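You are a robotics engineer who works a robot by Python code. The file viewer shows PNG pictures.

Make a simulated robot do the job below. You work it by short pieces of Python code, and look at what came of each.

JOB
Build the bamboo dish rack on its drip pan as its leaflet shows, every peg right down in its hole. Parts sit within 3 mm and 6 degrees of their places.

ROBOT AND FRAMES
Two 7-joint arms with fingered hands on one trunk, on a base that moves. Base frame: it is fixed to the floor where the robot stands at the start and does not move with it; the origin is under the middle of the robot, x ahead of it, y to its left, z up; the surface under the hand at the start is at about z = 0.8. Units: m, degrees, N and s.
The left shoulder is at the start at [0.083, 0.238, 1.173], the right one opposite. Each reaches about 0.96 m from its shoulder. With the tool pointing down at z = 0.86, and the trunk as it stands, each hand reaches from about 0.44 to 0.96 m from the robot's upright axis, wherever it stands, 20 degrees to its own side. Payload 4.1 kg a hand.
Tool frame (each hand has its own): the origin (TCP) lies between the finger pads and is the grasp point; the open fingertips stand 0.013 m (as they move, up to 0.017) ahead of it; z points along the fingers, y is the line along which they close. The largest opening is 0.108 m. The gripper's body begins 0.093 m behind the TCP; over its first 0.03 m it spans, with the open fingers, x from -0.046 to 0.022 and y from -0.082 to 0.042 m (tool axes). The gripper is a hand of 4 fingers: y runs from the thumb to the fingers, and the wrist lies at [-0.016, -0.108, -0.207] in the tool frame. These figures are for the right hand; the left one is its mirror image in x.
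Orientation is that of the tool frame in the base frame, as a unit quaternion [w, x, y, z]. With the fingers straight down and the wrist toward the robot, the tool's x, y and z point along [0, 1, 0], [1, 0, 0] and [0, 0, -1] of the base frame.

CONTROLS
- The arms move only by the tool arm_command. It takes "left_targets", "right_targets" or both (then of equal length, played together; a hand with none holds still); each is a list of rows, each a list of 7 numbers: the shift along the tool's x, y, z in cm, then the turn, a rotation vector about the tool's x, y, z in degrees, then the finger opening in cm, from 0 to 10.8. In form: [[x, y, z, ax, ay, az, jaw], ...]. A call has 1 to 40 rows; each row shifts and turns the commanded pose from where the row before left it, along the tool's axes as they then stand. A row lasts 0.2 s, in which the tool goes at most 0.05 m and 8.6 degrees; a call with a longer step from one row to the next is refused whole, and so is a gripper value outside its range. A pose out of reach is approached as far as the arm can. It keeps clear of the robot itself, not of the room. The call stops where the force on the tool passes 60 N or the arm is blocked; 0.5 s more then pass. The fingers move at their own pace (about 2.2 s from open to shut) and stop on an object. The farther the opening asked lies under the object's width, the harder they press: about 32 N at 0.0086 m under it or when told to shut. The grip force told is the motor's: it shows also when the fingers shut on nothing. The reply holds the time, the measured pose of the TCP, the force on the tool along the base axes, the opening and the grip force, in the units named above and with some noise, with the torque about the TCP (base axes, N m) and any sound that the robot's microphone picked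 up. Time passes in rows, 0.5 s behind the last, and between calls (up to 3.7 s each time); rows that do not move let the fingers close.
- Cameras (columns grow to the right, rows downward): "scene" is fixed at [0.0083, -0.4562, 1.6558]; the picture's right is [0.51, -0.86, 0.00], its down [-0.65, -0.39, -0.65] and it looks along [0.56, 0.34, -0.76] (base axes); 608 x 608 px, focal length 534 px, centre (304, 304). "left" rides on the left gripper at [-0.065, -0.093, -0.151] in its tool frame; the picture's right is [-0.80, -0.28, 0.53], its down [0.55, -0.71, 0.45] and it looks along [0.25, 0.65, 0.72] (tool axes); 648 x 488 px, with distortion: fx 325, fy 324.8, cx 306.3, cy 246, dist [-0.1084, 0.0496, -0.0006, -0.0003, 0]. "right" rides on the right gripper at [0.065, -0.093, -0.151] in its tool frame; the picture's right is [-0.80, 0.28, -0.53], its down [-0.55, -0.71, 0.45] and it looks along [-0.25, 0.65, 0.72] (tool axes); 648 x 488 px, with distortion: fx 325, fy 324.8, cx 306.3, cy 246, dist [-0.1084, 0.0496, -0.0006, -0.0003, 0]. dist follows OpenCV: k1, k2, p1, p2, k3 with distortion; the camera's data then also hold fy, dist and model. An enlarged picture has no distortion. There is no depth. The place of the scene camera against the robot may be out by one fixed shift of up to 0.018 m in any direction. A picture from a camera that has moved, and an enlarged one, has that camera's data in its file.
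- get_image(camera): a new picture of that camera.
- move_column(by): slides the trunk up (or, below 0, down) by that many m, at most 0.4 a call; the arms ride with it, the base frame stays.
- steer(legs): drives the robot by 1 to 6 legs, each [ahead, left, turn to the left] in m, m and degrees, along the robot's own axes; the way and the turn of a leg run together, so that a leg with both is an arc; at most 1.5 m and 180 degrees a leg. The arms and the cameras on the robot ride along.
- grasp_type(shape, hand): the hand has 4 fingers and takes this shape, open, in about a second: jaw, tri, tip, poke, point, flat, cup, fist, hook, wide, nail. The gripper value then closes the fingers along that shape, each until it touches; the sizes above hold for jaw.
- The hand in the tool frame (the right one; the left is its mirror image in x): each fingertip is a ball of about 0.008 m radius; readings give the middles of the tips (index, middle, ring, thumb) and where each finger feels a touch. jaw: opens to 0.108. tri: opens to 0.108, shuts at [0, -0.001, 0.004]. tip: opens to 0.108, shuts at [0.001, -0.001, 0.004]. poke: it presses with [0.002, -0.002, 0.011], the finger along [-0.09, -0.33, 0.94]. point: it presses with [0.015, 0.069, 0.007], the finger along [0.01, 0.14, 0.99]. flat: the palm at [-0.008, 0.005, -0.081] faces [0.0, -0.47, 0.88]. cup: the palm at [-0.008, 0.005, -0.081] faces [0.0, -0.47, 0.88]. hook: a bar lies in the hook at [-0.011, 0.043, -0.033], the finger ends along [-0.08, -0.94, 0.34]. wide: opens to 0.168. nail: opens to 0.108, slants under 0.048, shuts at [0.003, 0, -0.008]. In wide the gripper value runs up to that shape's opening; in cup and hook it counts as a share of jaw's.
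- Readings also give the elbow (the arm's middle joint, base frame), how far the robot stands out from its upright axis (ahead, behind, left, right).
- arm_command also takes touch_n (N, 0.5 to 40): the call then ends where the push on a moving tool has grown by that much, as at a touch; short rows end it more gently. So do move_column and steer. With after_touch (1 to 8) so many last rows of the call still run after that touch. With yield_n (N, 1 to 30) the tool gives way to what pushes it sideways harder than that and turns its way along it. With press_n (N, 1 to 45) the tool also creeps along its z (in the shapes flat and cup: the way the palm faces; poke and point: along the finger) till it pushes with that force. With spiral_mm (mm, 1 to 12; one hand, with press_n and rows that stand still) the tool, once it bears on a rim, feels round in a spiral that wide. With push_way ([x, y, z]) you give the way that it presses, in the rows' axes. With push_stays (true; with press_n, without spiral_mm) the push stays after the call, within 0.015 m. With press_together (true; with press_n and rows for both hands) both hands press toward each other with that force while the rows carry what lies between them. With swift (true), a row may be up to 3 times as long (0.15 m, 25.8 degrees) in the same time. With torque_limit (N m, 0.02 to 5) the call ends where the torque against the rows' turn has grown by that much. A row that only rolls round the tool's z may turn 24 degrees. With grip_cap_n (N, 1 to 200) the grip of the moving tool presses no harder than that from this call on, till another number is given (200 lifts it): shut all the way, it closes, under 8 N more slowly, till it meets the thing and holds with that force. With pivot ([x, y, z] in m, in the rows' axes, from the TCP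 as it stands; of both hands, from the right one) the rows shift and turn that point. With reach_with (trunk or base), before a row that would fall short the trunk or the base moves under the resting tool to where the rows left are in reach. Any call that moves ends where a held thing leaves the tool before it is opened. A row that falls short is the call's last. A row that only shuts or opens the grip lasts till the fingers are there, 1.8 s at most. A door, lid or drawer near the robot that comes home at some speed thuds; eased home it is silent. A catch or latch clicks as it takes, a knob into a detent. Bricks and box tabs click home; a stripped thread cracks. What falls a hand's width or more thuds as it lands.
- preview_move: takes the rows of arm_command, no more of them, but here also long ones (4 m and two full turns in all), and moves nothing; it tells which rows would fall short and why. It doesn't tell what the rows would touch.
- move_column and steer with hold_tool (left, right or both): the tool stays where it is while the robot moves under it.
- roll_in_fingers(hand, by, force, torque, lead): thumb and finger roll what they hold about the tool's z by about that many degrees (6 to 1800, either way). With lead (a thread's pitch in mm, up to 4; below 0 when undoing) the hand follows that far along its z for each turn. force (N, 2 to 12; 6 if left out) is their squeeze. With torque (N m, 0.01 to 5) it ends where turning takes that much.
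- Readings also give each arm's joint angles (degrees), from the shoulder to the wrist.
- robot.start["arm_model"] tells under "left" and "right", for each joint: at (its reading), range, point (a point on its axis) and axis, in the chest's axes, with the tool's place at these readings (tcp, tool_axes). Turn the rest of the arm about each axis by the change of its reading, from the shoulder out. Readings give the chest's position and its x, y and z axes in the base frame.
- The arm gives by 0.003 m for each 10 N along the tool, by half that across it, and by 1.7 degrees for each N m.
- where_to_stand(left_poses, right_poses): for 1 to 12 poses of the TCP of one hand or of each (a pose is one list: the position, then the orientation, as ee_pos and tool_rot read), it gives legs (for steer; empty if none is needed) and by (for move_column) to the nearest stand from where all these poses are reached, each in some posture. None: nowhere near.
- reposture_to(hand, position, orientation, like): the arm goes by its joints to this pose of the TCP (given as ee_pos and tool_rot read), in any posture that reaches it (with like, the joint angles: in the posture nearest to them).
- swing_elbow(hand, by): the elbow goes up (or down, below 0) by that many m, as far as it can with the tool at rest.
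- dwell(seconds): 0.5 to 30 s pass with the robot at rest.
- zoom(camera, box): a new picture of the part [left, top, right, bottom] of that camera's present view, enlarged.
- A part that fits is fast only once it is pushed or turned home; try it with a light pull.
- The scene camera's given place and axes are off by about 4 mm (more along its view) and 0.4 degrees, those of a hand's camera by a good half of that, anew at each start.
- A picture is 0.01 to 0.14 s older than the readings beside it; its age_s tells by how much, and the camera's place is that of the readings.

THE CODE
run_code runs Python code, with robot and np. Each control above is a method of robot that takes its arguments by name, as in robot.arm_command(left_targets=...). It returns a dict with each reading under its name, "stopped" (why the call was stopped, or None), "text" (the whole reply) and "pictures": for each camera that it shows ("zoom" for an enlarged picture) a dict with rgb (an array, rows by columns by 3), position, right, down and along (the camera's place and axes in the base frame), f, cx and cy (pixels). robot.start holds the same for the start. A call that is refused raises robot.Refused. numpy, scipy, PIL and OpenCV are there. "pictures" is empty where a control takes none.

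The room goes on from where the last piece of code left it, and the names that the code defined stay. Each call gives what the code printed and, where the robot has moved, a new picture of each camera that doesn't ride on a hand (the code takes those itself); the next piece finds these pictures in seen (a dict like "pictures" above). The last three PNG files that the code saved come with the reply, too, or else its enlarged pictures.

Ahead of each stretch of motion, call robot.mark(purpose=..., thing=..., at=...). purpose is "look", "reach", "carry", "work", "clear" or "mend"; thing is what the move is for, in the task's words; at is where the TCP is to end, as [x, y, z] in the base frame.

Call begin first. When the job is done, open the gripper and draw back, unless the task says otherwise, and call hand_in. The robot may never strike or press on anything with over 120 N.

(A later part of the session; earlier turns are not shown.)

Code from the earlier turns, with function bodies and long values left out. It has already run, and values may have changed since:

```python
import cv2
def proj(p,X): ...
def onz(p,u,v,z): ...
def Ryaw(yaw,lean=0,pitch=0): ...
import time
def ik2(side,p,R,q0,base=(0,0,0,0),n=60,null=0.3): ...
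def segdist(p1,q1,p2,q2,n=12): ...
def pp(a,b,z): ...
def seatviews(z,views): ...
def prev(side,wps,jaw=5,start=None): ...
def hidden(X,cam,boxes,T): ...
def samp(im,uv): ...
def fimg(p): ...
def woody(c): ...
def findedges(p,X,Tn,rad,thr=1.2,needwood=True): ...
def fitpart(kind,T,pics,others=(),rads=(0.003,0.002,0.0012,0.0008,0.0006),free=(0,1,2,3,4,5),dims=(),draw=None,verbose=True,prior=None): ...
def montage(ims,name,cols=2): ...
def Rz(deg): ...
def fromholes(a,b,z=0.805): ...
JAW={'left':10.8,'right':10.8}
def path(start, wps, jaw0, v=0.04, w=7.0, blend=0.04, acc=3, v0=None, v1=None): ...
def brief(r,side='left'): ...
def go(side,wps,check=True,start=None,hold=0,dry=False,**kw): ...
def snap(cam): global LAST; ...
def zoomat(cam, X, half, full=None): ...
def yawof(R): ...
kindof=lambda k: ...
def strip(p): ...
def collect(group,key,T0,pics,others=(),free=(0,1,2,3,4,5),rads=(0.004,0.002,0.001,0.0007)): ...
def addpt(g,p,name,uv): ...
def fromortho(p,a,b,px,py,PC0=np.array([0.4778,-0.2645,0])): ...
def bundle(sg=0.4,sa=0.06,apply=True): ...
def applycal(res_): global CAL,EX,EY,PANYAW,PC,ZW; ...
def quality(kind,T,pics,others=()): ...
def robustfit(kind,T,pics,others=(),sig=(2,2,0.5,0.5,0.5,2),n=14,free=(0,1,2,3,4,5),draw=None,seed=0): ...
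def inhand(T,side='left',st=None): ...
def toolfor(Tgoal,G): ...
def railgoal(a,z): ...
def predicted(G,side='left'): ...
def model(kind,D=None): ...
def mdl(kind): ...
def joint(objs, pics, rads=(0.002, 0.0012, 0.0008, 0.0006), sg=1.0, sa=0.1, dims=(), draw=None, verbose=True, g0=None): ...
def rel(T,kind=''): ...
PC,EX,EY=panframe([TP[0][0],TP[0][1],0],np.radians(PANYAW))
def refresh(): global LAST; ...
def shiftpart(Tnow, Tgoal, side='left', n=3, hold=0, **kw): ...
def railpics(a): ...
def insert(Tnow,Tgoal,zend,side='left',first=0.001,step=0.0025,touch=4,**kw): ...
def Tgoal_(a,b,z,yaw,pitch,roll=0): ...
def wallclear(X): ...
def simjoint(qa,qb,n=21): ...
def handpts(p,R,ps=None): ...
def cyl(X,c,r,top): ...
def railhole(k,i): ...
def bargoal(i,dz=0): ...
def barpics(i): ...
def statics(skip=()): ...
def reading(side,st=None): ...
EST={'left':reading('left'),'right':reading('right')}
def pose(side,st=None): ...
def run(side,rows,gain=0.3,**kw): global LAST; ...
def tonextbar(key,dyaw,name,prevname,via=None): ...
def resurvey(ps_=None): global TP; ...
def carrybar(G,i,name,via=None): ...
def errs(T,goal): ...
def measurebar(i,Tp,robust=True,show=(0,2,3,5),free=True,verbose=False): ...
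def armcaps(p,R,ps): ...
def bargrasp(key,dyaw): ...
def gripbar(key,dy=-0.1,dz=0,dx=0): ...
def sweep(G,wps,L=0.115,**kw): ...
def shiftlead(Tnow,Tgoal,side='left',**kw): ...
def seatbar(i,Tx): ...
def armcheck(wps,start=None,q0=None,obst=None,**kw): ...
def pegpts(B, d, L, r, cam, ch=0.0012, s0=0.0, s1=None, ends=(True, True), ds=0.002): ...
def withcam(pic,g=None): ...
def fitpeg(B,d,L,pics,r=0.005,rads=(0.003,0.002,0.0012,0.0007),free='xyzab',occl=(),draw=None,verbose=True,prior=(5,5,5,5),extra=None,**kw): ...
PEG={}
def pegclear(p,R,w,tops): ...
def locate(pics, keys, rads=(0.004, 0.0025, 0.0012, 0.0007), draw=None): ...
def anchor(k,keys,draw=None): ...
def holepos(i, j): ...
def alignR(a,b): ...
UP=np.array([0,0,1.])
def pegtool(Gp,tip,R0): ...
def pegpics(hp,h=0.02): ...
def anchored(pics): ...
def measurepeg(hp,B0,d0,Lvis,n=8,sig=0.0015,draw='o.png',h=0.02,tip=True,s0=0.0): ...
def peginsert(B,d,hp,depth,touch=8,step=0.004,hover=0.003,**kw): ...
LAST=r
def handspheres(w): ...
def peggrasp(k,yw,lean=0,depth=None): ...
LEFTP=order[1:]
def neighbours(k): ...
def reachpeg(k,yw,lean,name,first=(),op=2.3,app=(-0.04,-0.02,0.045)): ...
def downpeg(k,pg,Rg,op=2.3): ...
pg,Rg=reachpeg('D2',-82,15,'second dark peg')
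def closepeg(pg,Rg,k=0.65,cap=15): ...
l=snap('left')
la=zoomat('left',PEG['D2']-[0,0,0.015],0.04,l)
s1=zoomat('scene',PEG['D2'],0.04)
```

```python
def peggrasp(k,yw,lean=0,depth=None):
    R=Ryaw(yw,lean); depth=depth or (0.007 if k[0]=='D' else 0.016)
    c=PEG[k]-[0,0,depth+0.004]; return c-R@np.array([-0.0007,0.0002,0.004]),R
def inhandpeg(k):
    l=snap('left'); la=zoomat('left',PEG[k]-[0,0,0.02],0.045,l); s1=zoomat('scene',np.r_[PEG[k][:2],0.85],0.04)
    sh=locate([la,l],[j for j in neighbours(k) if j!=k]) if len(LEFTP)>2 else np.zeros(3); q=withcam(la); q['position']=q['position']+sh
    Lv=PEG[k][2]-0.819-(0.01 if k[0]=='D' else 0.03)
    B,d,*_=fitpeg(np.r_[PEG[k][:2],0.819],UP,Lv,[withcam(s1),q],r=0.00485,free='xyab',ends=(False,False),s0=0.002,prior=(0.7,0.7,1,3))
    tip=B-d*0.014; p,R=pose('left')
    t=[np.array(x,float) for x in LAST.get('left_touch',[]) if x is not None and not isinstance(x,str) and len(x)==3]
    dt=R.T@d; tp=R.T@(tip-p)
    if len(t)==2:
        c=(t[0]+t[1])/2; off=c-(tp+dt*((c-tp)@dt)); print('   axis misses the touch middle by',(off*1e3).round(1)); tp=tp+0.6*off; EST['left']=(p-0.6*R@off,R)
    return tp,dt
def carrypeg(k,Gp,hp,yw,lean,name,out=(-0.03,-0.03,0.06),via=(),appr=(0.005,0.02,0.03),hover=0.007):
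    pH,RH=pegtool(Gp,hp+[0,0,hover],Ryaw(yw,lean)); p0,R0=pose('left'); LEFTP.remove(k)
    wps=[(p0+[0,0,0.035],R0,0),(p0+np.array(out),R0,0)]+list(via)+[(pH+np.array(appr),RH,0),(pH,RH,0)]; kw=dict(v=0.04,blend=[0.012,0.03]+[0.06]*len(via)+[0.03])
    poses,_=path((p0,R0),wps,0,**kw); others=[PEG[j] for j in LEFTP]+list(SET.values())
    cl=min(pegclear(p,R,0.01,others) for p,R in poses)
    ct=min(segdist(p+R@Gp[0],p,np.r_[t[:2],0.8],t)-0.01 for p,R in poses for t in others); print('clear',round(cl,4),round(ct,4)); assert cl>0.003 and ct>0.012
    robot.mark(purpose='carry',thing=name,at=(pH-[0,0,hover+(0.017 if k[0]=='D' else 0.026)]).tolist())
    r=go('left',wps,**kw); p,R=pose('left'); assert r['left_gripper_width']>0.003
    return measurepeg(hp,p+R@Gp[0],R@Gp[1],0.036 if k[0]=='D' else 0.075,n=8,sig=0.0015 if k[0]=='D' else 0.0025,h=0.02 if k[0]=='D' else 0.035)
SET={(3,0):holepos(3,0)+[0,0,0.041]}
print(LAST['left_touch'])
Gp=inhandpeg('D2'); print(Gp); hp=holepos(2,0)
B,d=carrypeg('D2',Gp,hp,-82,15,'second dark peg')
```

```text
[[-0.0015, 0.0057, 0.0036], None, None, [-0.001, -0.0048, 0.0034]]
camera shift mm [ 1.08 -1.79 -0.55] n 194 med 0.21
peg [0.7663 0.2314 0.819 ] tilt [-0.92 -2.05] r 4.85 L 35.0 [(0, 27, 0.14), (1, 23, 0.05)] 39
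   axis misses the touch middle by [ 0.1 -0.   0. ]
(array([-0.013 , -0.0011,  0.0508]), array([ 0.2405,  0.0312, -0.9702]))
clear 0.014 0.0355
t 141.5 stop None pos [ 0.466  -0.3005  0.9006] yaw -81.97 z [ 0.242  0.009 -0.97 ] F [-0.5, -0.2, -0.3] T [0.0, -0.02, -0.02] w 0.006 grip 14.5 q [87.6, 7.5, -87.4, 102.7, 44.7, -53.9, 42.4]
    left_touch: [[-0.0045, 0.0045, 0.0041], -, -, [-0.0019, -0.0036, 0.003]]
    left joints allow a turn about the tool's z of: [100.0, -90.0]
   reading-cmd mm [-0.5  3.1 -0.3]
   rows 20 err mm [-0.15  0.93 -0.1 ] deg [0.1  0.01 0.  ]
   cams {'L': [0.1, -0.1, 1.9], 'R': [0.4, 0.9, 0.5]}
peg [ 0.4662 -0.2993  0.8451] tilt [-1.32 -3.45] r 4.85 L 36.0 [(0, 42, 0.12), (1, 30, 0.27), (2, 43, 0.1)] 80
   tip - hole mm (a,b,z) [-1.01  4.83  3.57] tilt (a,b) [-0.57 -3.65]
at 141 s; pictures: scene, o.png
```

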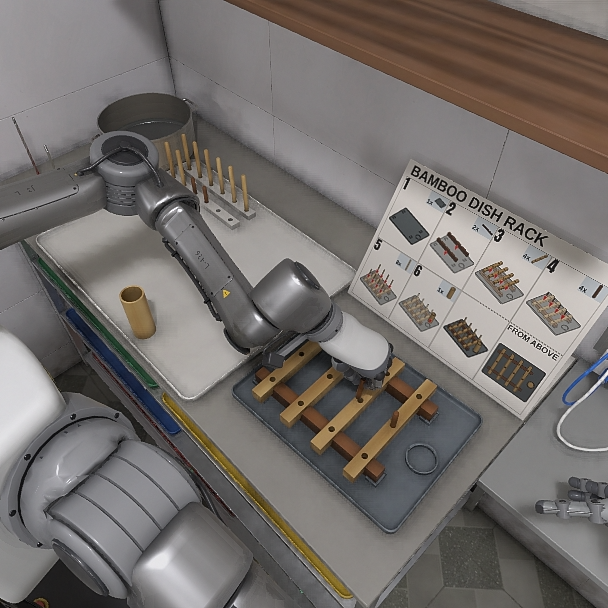

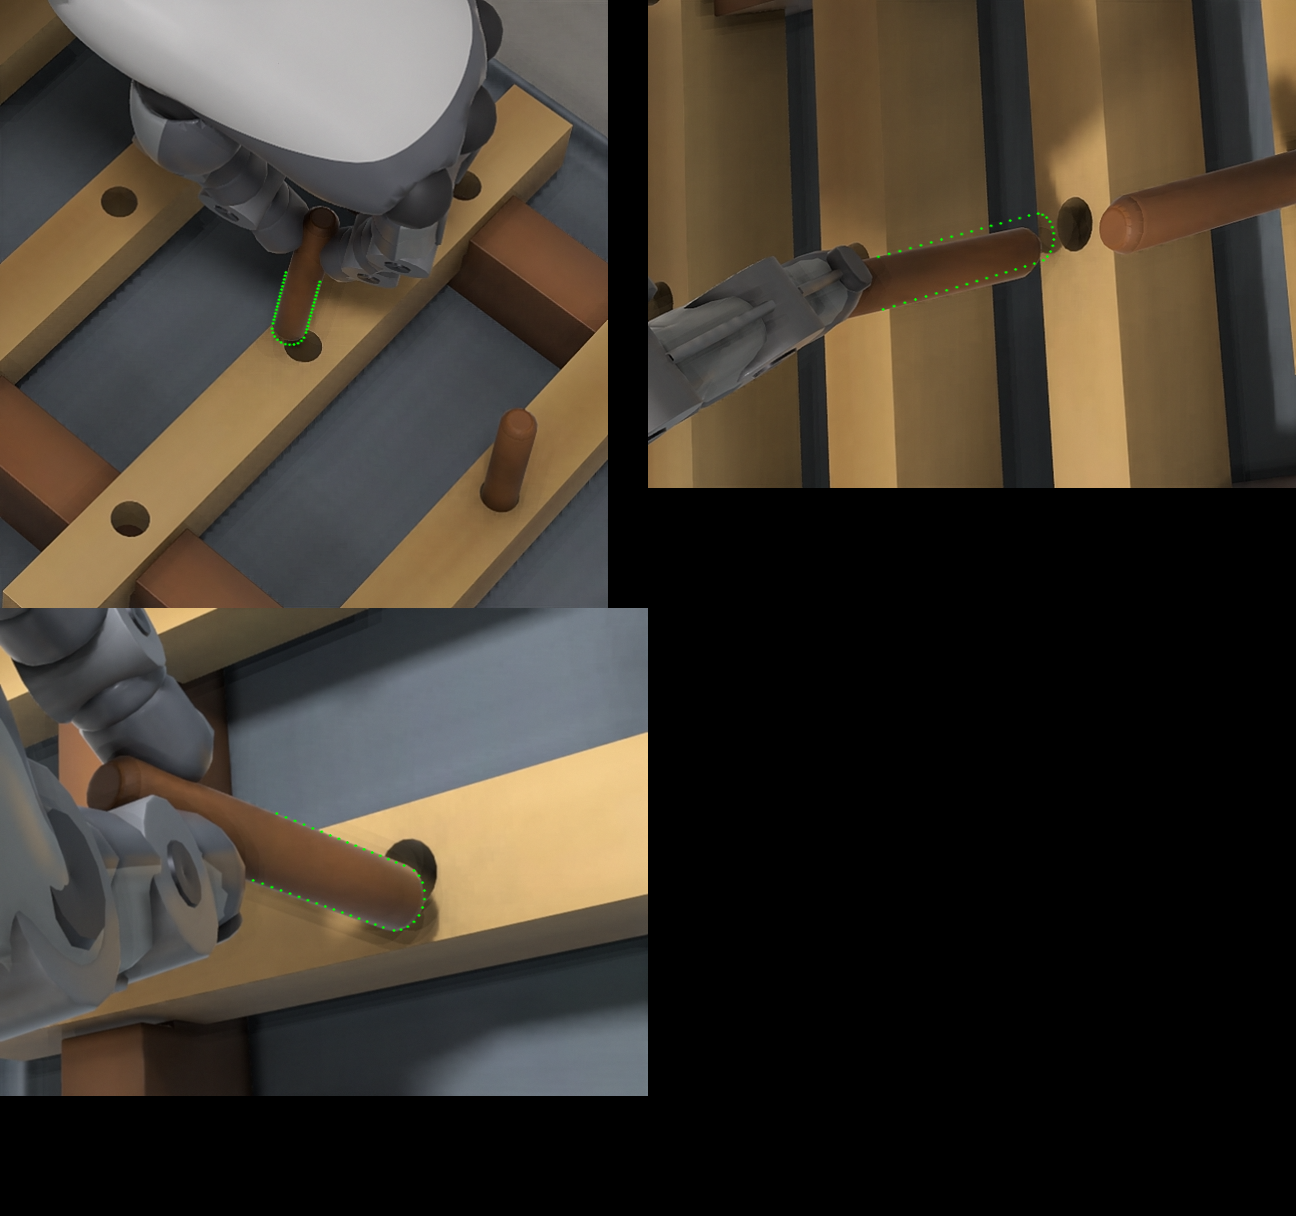

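```python
def measurepeg(hp,B0,d0,Lvis,n=10,sig=0.003,draw='o.png',h=0.02,tip=True,s0=0.0,pc=None,grip=None):
    global PCS
    if pc is None: pc=anchored(pegpics(hp,h))
    PCS=pc; occl=[(k0,T) for k0,T,_ in statics().values() if k0!='pan']; rng=np.random.default_rng(1)
    # coarse random search on edge support in all views, pivoting about the grip
    Lg=grip or Lvis+0.012; c0=B0+d0*Lg; cand=[]
    gm=[]
    for q in pc:
        im=q['_f']; gx=cv2.GaussianBlur(cv2.Sobel(im,cv2.CV_32F,1,0),(0,0),2.0); gy=cv2.GaussianBlur(cv2.Sobel(im,cv2.CV_32F,0,1),(0,0),2.0); gm.append((gx,gy))
    def sup(B,d):
        tot=0
        for q,(gx,gy) in zip(pc,gm):
            X,Tn=pegpts(B,d,Lvis,0.00485,q['position'],ends=(tip,False),s0=s0,ds=0.003); uv=proj(q,X); t=proj(q,X+Tn*1e-4)-uv; t/=np.linalg.norm(t,axis=1)[:,None]
            a=samp(gx,uv[None])[0]; b=samp(gy,uv[None])[0]; gn=np.linalg.norm(-t[:,1:]*a+t[:,:1]*b,axis=1); gt=np.linalg.norm(t[:,:1]*a+t[:,1:]*b,axis=1)
            tot+=np.sqrt(np.mean(np.sqrt(np.clip(gn-2*gt,0,60))))
        return tot
    for i in range(2500):
        B=B0+rng.normal(size=3)*sig*[1,1,0.7*tip]; c=c0+rng.normal(size=3)*0.0018; d=(c-B)/np.linalg.norm(c-B); cand.append((sup(B,d),B,d))
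    cand.sort(key=lambda c:-c[0]); best=None
    kw=dict(r=0.00485,ends=(tip,False),occl=occl,s0=s0,free='xyzab' if tip else 'xyab')
    for _,B,d in cand[:n]:
        o=fitpeg(B,d,Lvis,pc,verbose=False,rads=(0.002,0.0012,0.0007),**kw); s=sup(o[0],o[1])
        if best is None or s>best[0]: best=(s,o)
    B,d,_,_,sc=fitpeg(best[1][0],best[1][1],Lvis,pc,rads=(0.001,0.0007),draw=draw,**kw)
    print('   tip - hole mm (a,b,z)',(np.array([(B-hp)@EX,(B-hp)@EY,(B-hp)[2]])*1e3).round(2),'tilt (a,b)',np.degrees([d@EX,d@EY]).round(2),'sup',round(best[0],2))
    return B,d
p,R=pose('left'); t=time.time(); B,d=measurepeg(hp,p+R@Gp[0],R@Gp[1],0.036); print(time.time()-t)
```

```text
cams {'L': [0.1, -0.1, 1.9], 'R': [0.4, 0.9, 0.5]}
peg [ 0.4644 -0.298   0.8478] tilt [ 2.3  -6.36] r 4.85 L 36.0 [(0, 31, 0.37), (1, 43, 0.19), (2, 43, 0.08)] 74
   tip - hole mm (a,b,z) [-3.07  5.7   6.25] tilt (a,b) [ 3.59 -5.74] sup 6.56
23.016154050827026
at 141 s; pictures: o.png
```

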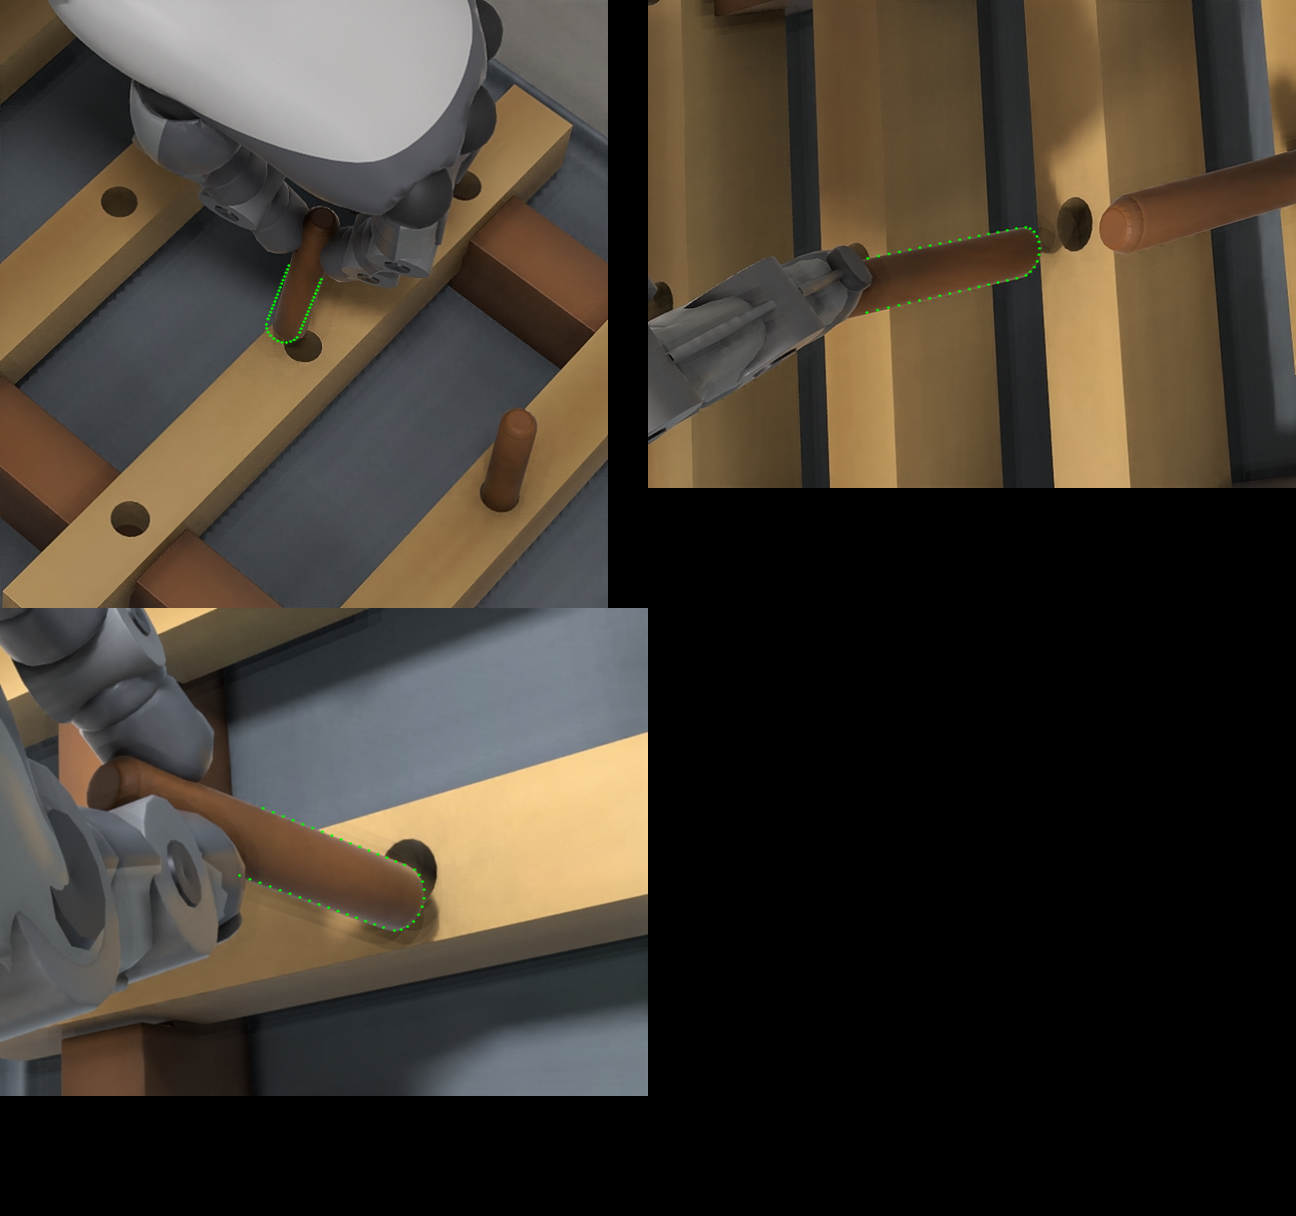

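```python
def showfit(pc,B,d,Lv,hp,name='o.png',half=0.022):
    ims=[]
    for q in pc:
        c=proj(q,hp+[0,0,0.012]); s=half*q['f']/((hp-q['position'])@q['along']); k=260/s; M=np.array([[k,0,260-c[0]*k],[0,k,260-c[1]*k]])
        im=cv2.warpAffine(np.asarray(q['rgb']).astype(np.uint8),M,(520,520),flags=cv2.INTER_CUBIC)
        for X,col in ((pegpts(B,d,Lv,0.00485,q['position'],ends=(True,False))[0],(0,255,0)),(np.array([hp+0.0053*np.array([np.cos(a),np.sin(a),0]) for a in np.linspace(0,6.28,24)]),(255,0,255))):
            for a in proj(q,X)*k+M[:,2]: cv2.circle(im,(int(round(a[0]*16)),int(round(a[1]*16))),18,col,-1,cv2.LINE_AA,4)
        ims.append(im)
    montage(ims,name,cols=3)
showfit(PCS,B,d,0.036,hp)
for pair in ((0,1),(0,2),(1,2)):
    o=fitpeg(B,d,0.036,[PCS[i] for i in pair],r=0.00485,ends=(True,False),rads=(0.0025,0.0015,0.001,0.0007)); print(pair,(np.array([(o[0]-hp)@EX,(o[0]-hp)@EY,(o[0]-hp)[2]])*1e3).round(2))
```

```text
peg [ 0.4639 -0.3     0.8489] tilt [ 2.96 -3.06] r 4.85 L 36.0 [(0, 42, 0.09), (1, 43, 0.16)] 63
(0, 1) [-3.17  3.7   7.36]
peg [ 0.466  -0.2992  0.8453] tilt [-0.32 -3.75] r 4.85 L 36.0 [(0, 42, 0.07), (1, 43, 0.08)] 69
(0, 2) [-1.24  4.85  3.82]
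peg [ 0.4643 -0.298   0.8478] tilt [ 2.23 -5.76] r 4.85 L 36.0 [(0, 43, 0.15), (1, 43, 0.09)] 68
(1, 2) [-3.16  5.69  6.29]
at 141 s; pictures: o.png
```

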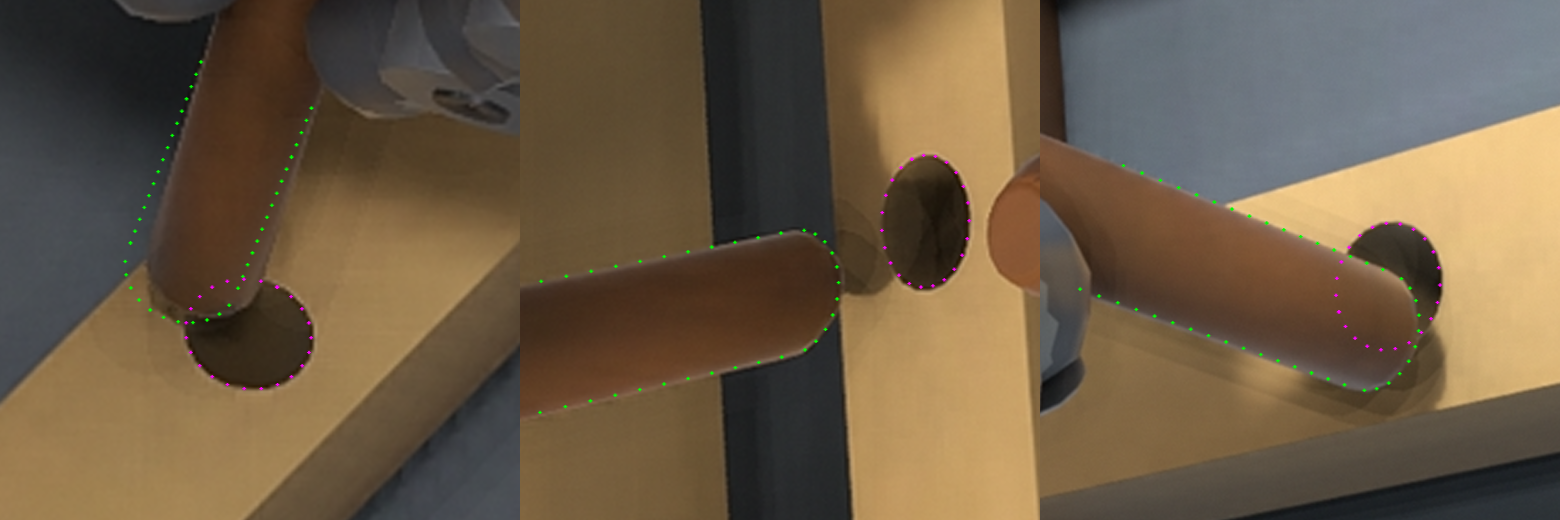

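```python
print([q['age_s'] for q in PCS])
r=robot.dwell(seconds=0.5); LAST=r; brief(r); print(r['left_fingertips'])
B,d=measurepeg(hp,B,d,0.036,sig=0.002,draw=None); showfit(PCS,B,d,0.036,hp); print([q['age_s'] for q in PCS])
```

```text
[0.056, 0.02, 0.029]
t 142.0 stop None pos [ 0.466  -0.3005  0.9007] yaw -81.98 z [ 0.24   0.007 -0.971] F [0.4, -0.9, -0.4] T [-0.02, -0.01, 0.01] w 0.0055 grip 8.6 q [87.6, 7.6, -87.4, 102.8, 44.6, -53.8, 42.4]
    left_mean force: [0.1, -0.23, -0.15]
    right_mean force: [-0.87, -0.25, -0.16]
[[-0.0025, 0.0049, 0.0039], [0.0095, -0.0029, -0.0627], [0.0266, -0.005, -0.0708], [-0.0006, -0.007, 0.0026]]
   cams {'L': [0.1, -0.0, 1.9], 'R': [0.4, 0.9, 0.5]}
peg [ 0.4597 -0.2992  0.8491] tilt [11.89 -8.38] r 4.85 L 36.0 [(0, 21, 0.17), (1, 9, 0.11), (2, 24, 0.12)] 35
   tip - hole mm (a,b,z) [-7.35  3.54  7.64] tilt (a,b) [13.39 -5.69] sup 3.87
[0.056, 0.027, 0.045]
at 143 s; pictures: scene, o.png
```

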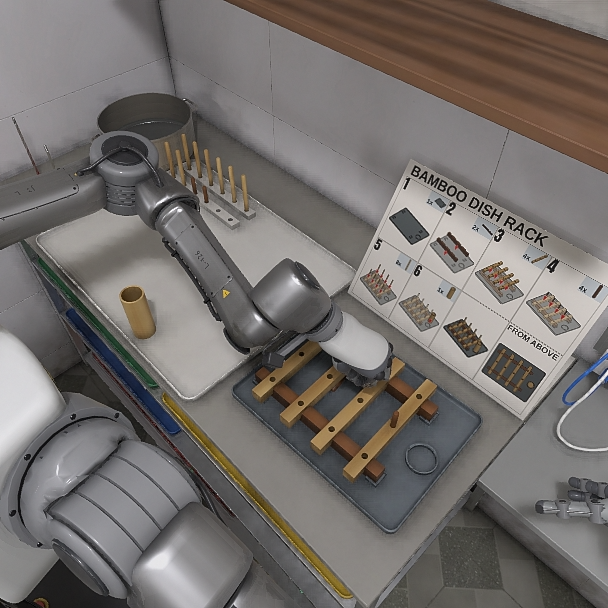

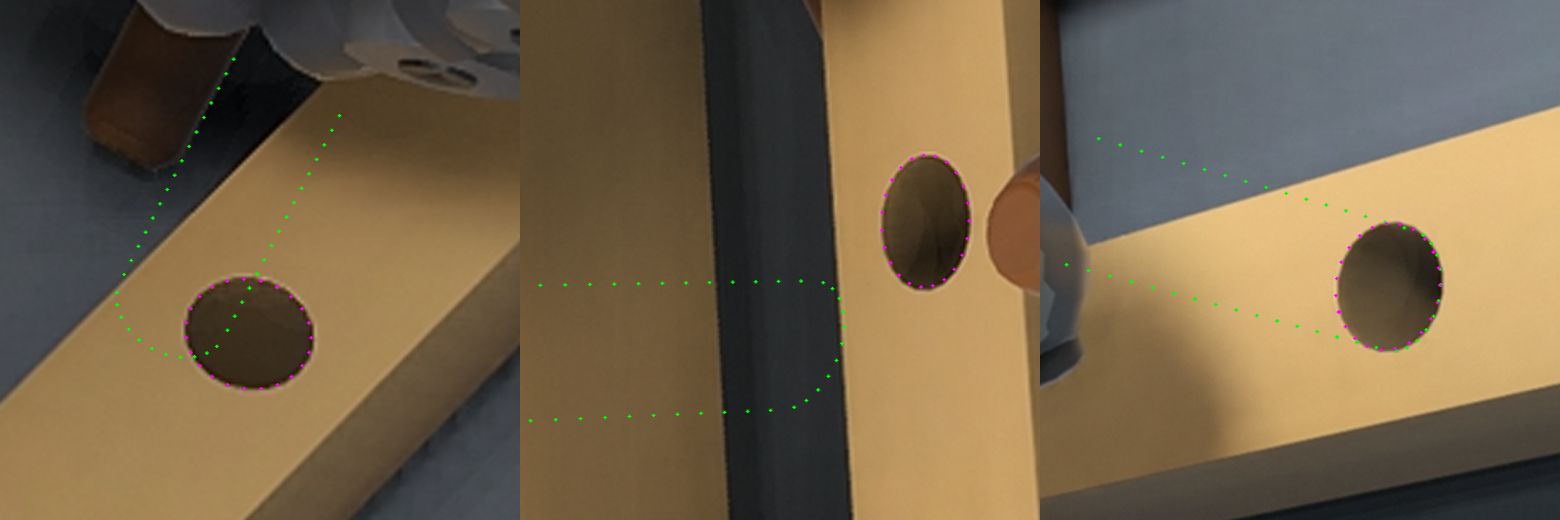

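```python
l=snap('left'); r_=snap('right'); c=pp(0.02,0,0.81)
s1=zoomat('scene',c,0.07); la=zoomat('left',c,0.08,l); ra=zoomat('right',c,0.08,r_); montage([s1,l,la,ra],'o.png')
```

```text
at 145 s; pictures: o.png
```

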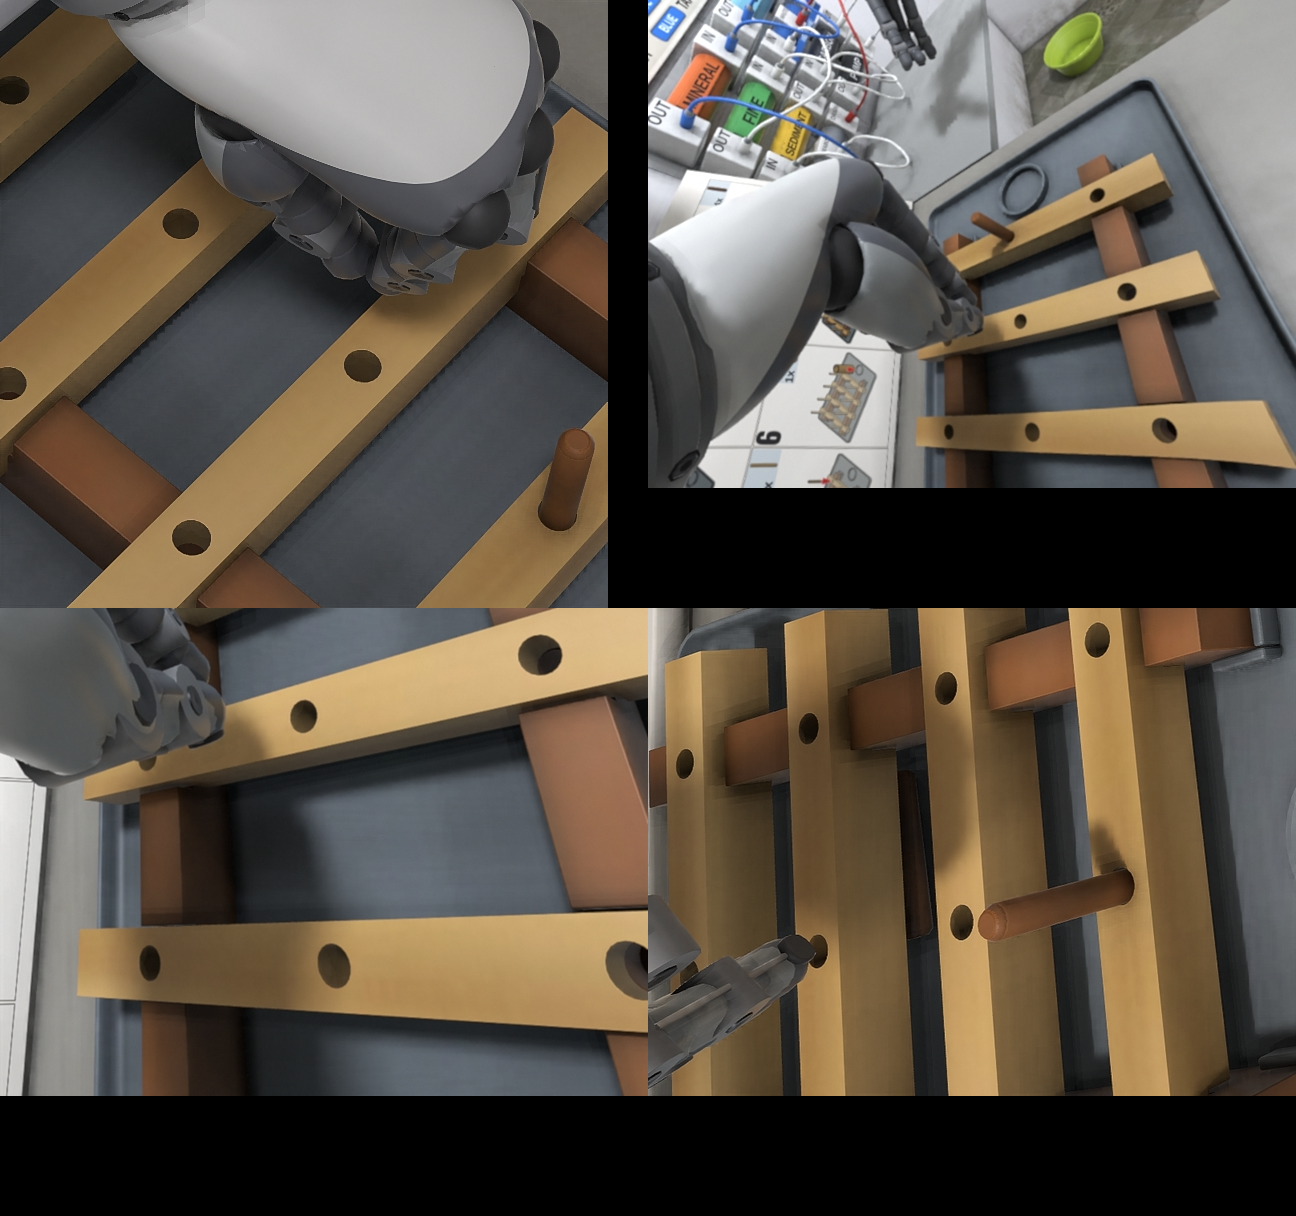

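```python
pics=[ra,ra,zoomat('right',pp(0,-0.1,0.82),0.11,r_)]
Tj,gp,_=joint(statics(),pics,rads=(0.003,0.002,0.0012,0.0007),verbose=False,sg=1.2,sa=0.12); q=withcam(ra,gp['R'])
for c_ in [(258,163),(273,331)]:
    X=onz(q,*c_,0.8112); print((X-PC)@EX,(X-PC)@EY)
X=onz(q,266,250,0.8112); rb=zoomat('right',X,0.04,r_); sb=zoomat('scene',X,0.04); lb=zoomat('left',X,0.05,l)
def bright(p,g=0.55): return (np.clip((np.asarray(p['rgb'])/255.)**g,0,1)*255).astype(np.uint8)
montage([bright(rb),bright(sb),bright(lb)],'o.png')
```

```text
0.05496354296180822 0.03197731355179583
-0.005300245940210495 0.02938798320015883
at 145 s; pictures: o.png
```

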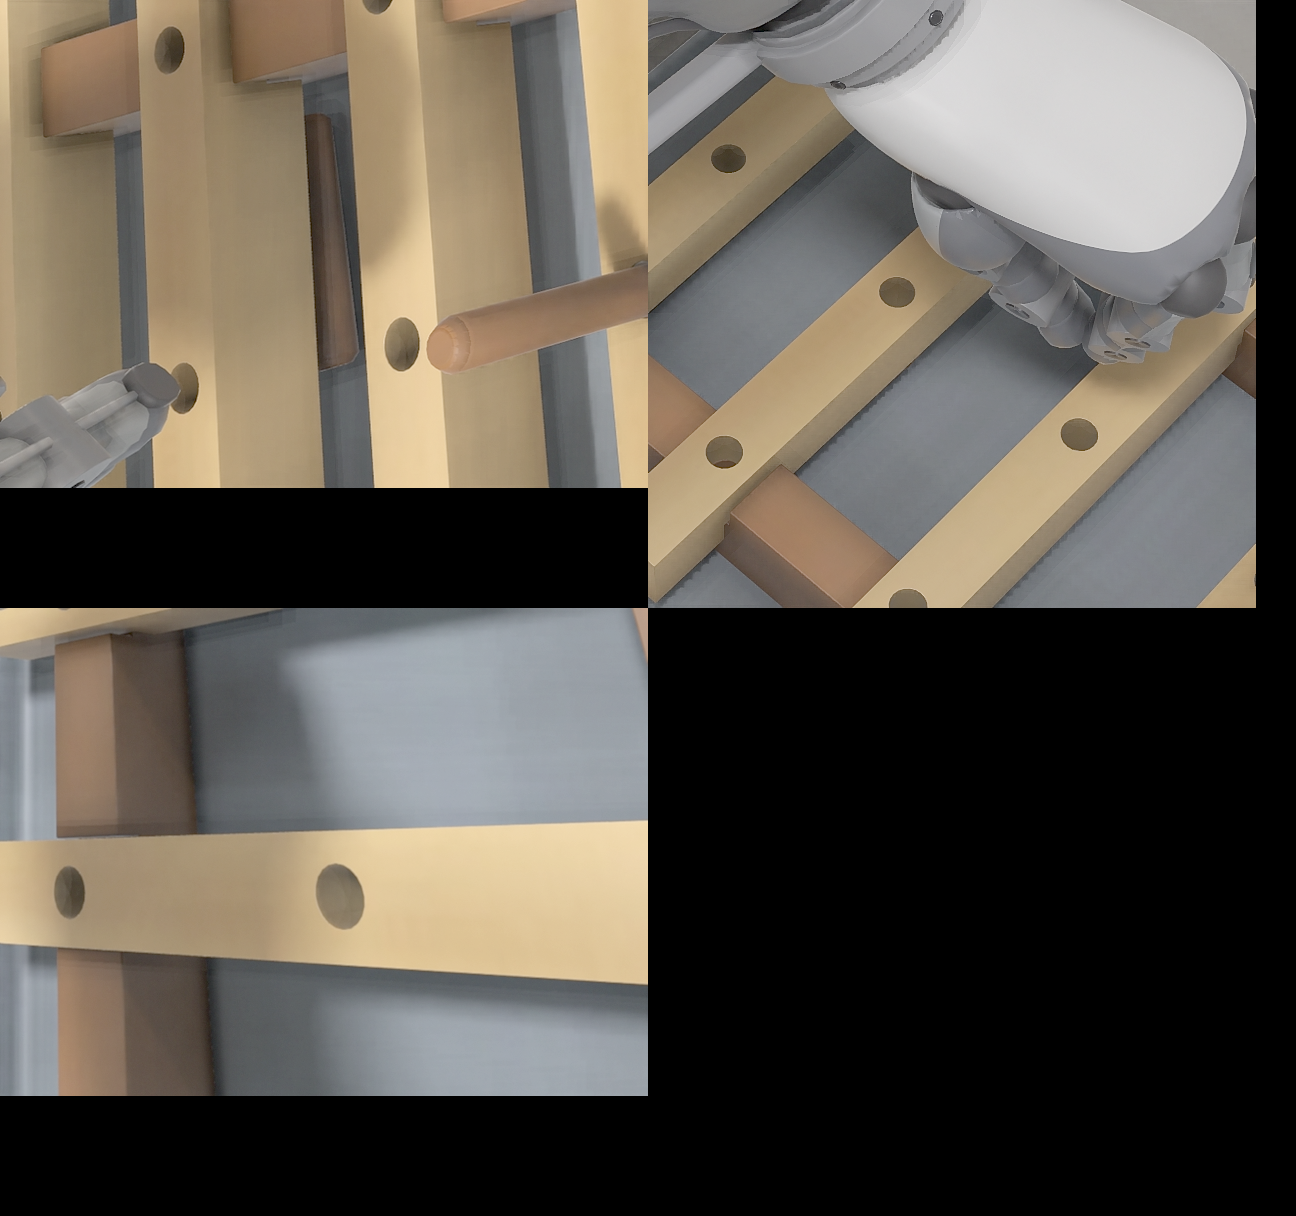

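```python
qRn=np.array(LAST['right_joint angles']); pk=pp(0.008,0.030,0.812)
for yw in (-102,78):
    q_,e,mg,ps=ik2('right',pk,Ryaw(yw),[60,50,-40,110,-110,80,-30 if yw<0 else -160],null=0.03); print(yw,q_.round(),round(e,4),round(mg),[x.round(2) for x in ps[3:]])
pR,RR=reading('right')
print(prev('right',[(np.array([0.47,-0.42,1.0]),Ryaw(-50)),(pk+[0,0,0.1],Ryaw(-102)),(pk,Ryaw(-102))],start=(pR,RR))[:600])
qpk=ik2('right',pk+[0,0,0.1],Ryaw(-102),[60,50,-40,110,-110,80,-30],null=0.03)[0]
for p_ in ((0.56,-0.05,0.95),(0.62,-0.05,0.95),(0.62,-0.03,1.0)):
  for hd in (-12,15,40,65):
    for lean in (90,65):
      R=Ryaw(hd-90,lean); q_,e,mg,ps=ik2('right',p_,R,qpk,null=0.03); print(p_,hd,lean,R[:,0].round(2),q_.round(),round(e,4),round(mg),[x.round(2) for x in (ps[3],ps[5],ps[6])])
```

```text
-102 [  87.   47. -107.  102.  -95.   92.   -6.] 0.0 23 [array([ 0.44, -0.4 ,  1.21]), array([ 0.5 , -0.33,  1.15]), array([ 0.49, -0.13,  1.02]), array([ 0.49, -0.17,  0.98])]
78 [  28.   61.  -35.  103.  -90.   63. -172.] 0.2946 0 [array([ 0.24, -0.55,  1.02]), array([ 0.34, -0.51,  1.  ]), array([ 0.49, -0.34,  1.03]), array([ 0.5 , -0.3 ,  0.99])]
right hand would fall short: row 2, 3 (row 2: the arm would meet the other arm; short by 0.12 m and 32.0 degrees; another posture of the arm reaches the last pose; with reach_with the robot looks for a place from which the rows are in reach)
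right fingertips at the last pose, as now bent (base frame): [[0.484, -0.304, 0.808], [0.465, -0.301, 0.808], [0.448, -0.298, 0.812], [0.494, -0.182, 0.81]]
(0.56, -0.05, 0.95) -12 90 [ 0. -0.  1.] [ 115.  -12. -135.   88.  -96.  106.   74.] 0.0 9 [array([ 0.39, -0.  ,  1.25]), array([0.38, 0.1 , 0.93]), array([0.42, 0.06, 0.93])]
(0.56, -0.05, 0.95) -12 65 [ 0.41 -0.09  0.91] [ 118.    2. -125.   95.  -94.   97.   54.] 0.0 18 [array([ 0.42, -0.06,  1.31]), array([0.39, 0.1 , 1.02]), array([0.42, 0.06, 1.  ])]
(0.56, -0.05, 0.95) 15 90 [0. 0. 1.] [ 115.   -9. -137.  108. -121.  105.   85.] 0.0 10 [array([ 0.4 , -0.02,  1.26]), array([0.33, 0.  , 0.93]), array([ 0.38, -0.02,  0.93])]
(0.56, -0.05, 0.95) 15 65 [0.41 0.11 0.91] [ 118.    8. -124.  115. -121.   95.   57.] 0.0 20 [array([ 0.43, -0.1 ,  1.33]), array([0.34, 0.  , 1.02]), array([ 0.39, -0.02,  1.  ])]
(0.56, -0.05, 0.95) 40 90 [0. 0. 1.] [ 112.   -5. -145.  122. -151.  111.   90.] 0.0 2 [array([ 0.42, -0.05,  1.25]), array([ 0.33, -0.1 ,  0.93]), array([ 0.39, -0.1 ,  0.93])]
(0.56, -0.05, 0.95) 40 65 [0.32 0.27 0.91] [ 118.   15. -131.  130. -150.   92.   56.] 0.0 14 [array([ 0.44, -0.15,  1.34]), array([ 0.34, -0.09,  1.02]), array([ 0.39, -0.09,  1.  ])]
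(0.56, -0.05, 0.95) 65 90 [0. 0. 1.] [  -0.   13.  -10.  118. -139.   28. -114.] 0.0 25 [array([ 0.1 , -0.32,  0.8 ]), array([ 0.37, -0.19,  0.93]), array([ 0.42, -0.17,  0.93])]
(0.56, -0.05, 0.95) 65 65 [0.18 0.38 0.91] [   7.    6.   -2.  129. -155.   67. -117.] 0.0 9 [array([ 0.15, -0.28,  0.8 ]), array([ 0.38, -0.18,  1.02]), array([ 0.43, -0.16,  1.  ])]
(0.62, -0.05, 0.95) -12 90 [ 0. -0.  1.] [ 111.   -7. -135.   80. -104.  106.   65.] 0.0 9 [array([ 0.42, -0.03,  1.24]), array([0.44, 0.1 , 0.93]), array([0.48, 0.06, 0.93])]
(0.62, -0.05, 0.95) -12 65 [ 0.41 -0.09  0.91] [ 114.    5. -124.   87. -101.   97.   45.] 0.0 18 [array([ 0.43, -0.09,  1.3 ]), array([0.45, 0.1 , 1.02]), array([0.48, 0.06, 1.  ])]
(0.62, -0.05, 0.95) 15 90 [0. 0. 1.] [ 111.   -1. -135.  102. -131.  105.   74.] 0.0 10 [array([ 0.43, -0.07,  1.26]), array([0.39, 0.  , 0.93]), array([ 0.44, -0.02,  0.93])]
(0.62, -0.05, 0.95) 15 65 [0.41 0.11 0.91] [ 113.   15. -122.  108. -128.   94.   45.] 0.0 21 [array([ 0.45, -0.15,  1.31]), array([0.4 , 0.  , 1.02]), array([ 0.45, -0.02,  1.  ])]
(0.62, -0.05, 0.95) 40 90 [0. 0. 1.] [ 111.    3. -144.  115. -159.  104.   82.] 0.0 3 [array([ 0.44, -0.09,  1.27]), array([ 0.39, -0.1 ,  0.93]), array([ 0.45, -0.1 ,  0.93])]
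(0.62, -0.05, 0.95) 40 65 [0.32 0.27 0.91] [ 116.   20. -132.  122. -154.   83.   49.] 0.0 10 [array([ 0.44, -0.18,  1.34]), array([ 0.4 , -0.09,  1.02]), array([ 0.45, -0.09,  1.  ])]
(0.62, -0.05, 0.95) 65 90 [0. 0. 1.] [   8.   16.  -10.  109. -138.   25. -111.] 0.0 26 [array([ 0.16, -0.34,  0.81]), array([ 0.43, -0.19,  0.93]), array([ 0.48, -0.17,  0.93])]
(0.62, -0.05, 0.95) 65 65 [0.18 0.38 0.91] [  17.   17.   -7.  119. -154.   61. -106.] 0.0 10 [array([ 0.22, -0.34,  0.83]), array([ 0.44, -0.18,  1.02]), array([ 0.49, -0.16,  1.  ])]
(0.62, -0.03, 1.0) -12 90 [ 0. -0.  1.] [ 118.   -7. -133.   81. -100.  104.   62.] 0.0 11 [array([ 0.4 , -0.02,  1.28]), array([0.44, 0.12, 0.98]), array([0.48, 0.08, 0.98])]
(0.62, -0.03, 1.0) -12 65 [ 0.41 -0.09  0.91] [ 121.    5. -123.   87.  -96.   96.   41.] 0.0 19 [array([ 0.41, -0.08,  1.34]), array([0.45, 0.12, 1.07]), array([0.48, 0.08, 1.05])]
(0.62, -0.03, 1.0) 15 90 [0. 0. 1.] [ 119.    0. -132.  104. -127.  102.   72.] 0.0 13 [array([ 0.41, -0.06,  1.31]), array([0.39, 0.02, 0.98]), array([0.44, 0.  , 0.98])]
(0.62, -0.03, 1.0) 15 65 [0.41 0.11 0.91] [ 119.   17. -119.  109. -123.   92.   42.] 0.0 23 [array([ 0.43, -0.15,  1.36]), array([0.4 , 0.02, 1.07]), array([0.45, 0.  , 1.05])]
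(0.62, -0.03, 1.0) 40 90 [0. 0. 1.] [ 119.    4. -140.  119. -155.  101.   80.] 0.0 7 [array([ 0.42, -0.08,  1.32]), array([ 0.39, -0.08,  0.98]), array([ 0.45, -0.08,  0.98])]
(0.62, -0.03, 1.0) 40 65 [0.32 0.27 0.91] [ 120.   26. -125.  123. -149.   81.   41.] 0.0 15 [array([ 0.43, -0.21,  1.38]), array([ 0.4 , -0.07,  1.07]), array([ 0.45, -0.07,  1.05])]
(0.62, -0.03, 1.0) 65 90 [0. 0. 1.] [  10.    5.   -3.  114. -142.   38. -116.] 0.0 22 [array([ 0.17, -0.27,  0.8 ]), array([ 0.43, -0.17,  0.98]), array([ 0.48, -0.15,  0.98])]
(0.62, -0.03, 1.0) 65 65 [0.18 0.38 0.91] [  31.   33.  -21.  123. -156.   64.  -80.] 0.0 8 [array([ 0.3 , -0.42,  0.91]), array([ 0.44, -0.16,  1.07]), array([ 0.49, -0.14,  1.05])]
at 145 s; pictures: scene
```

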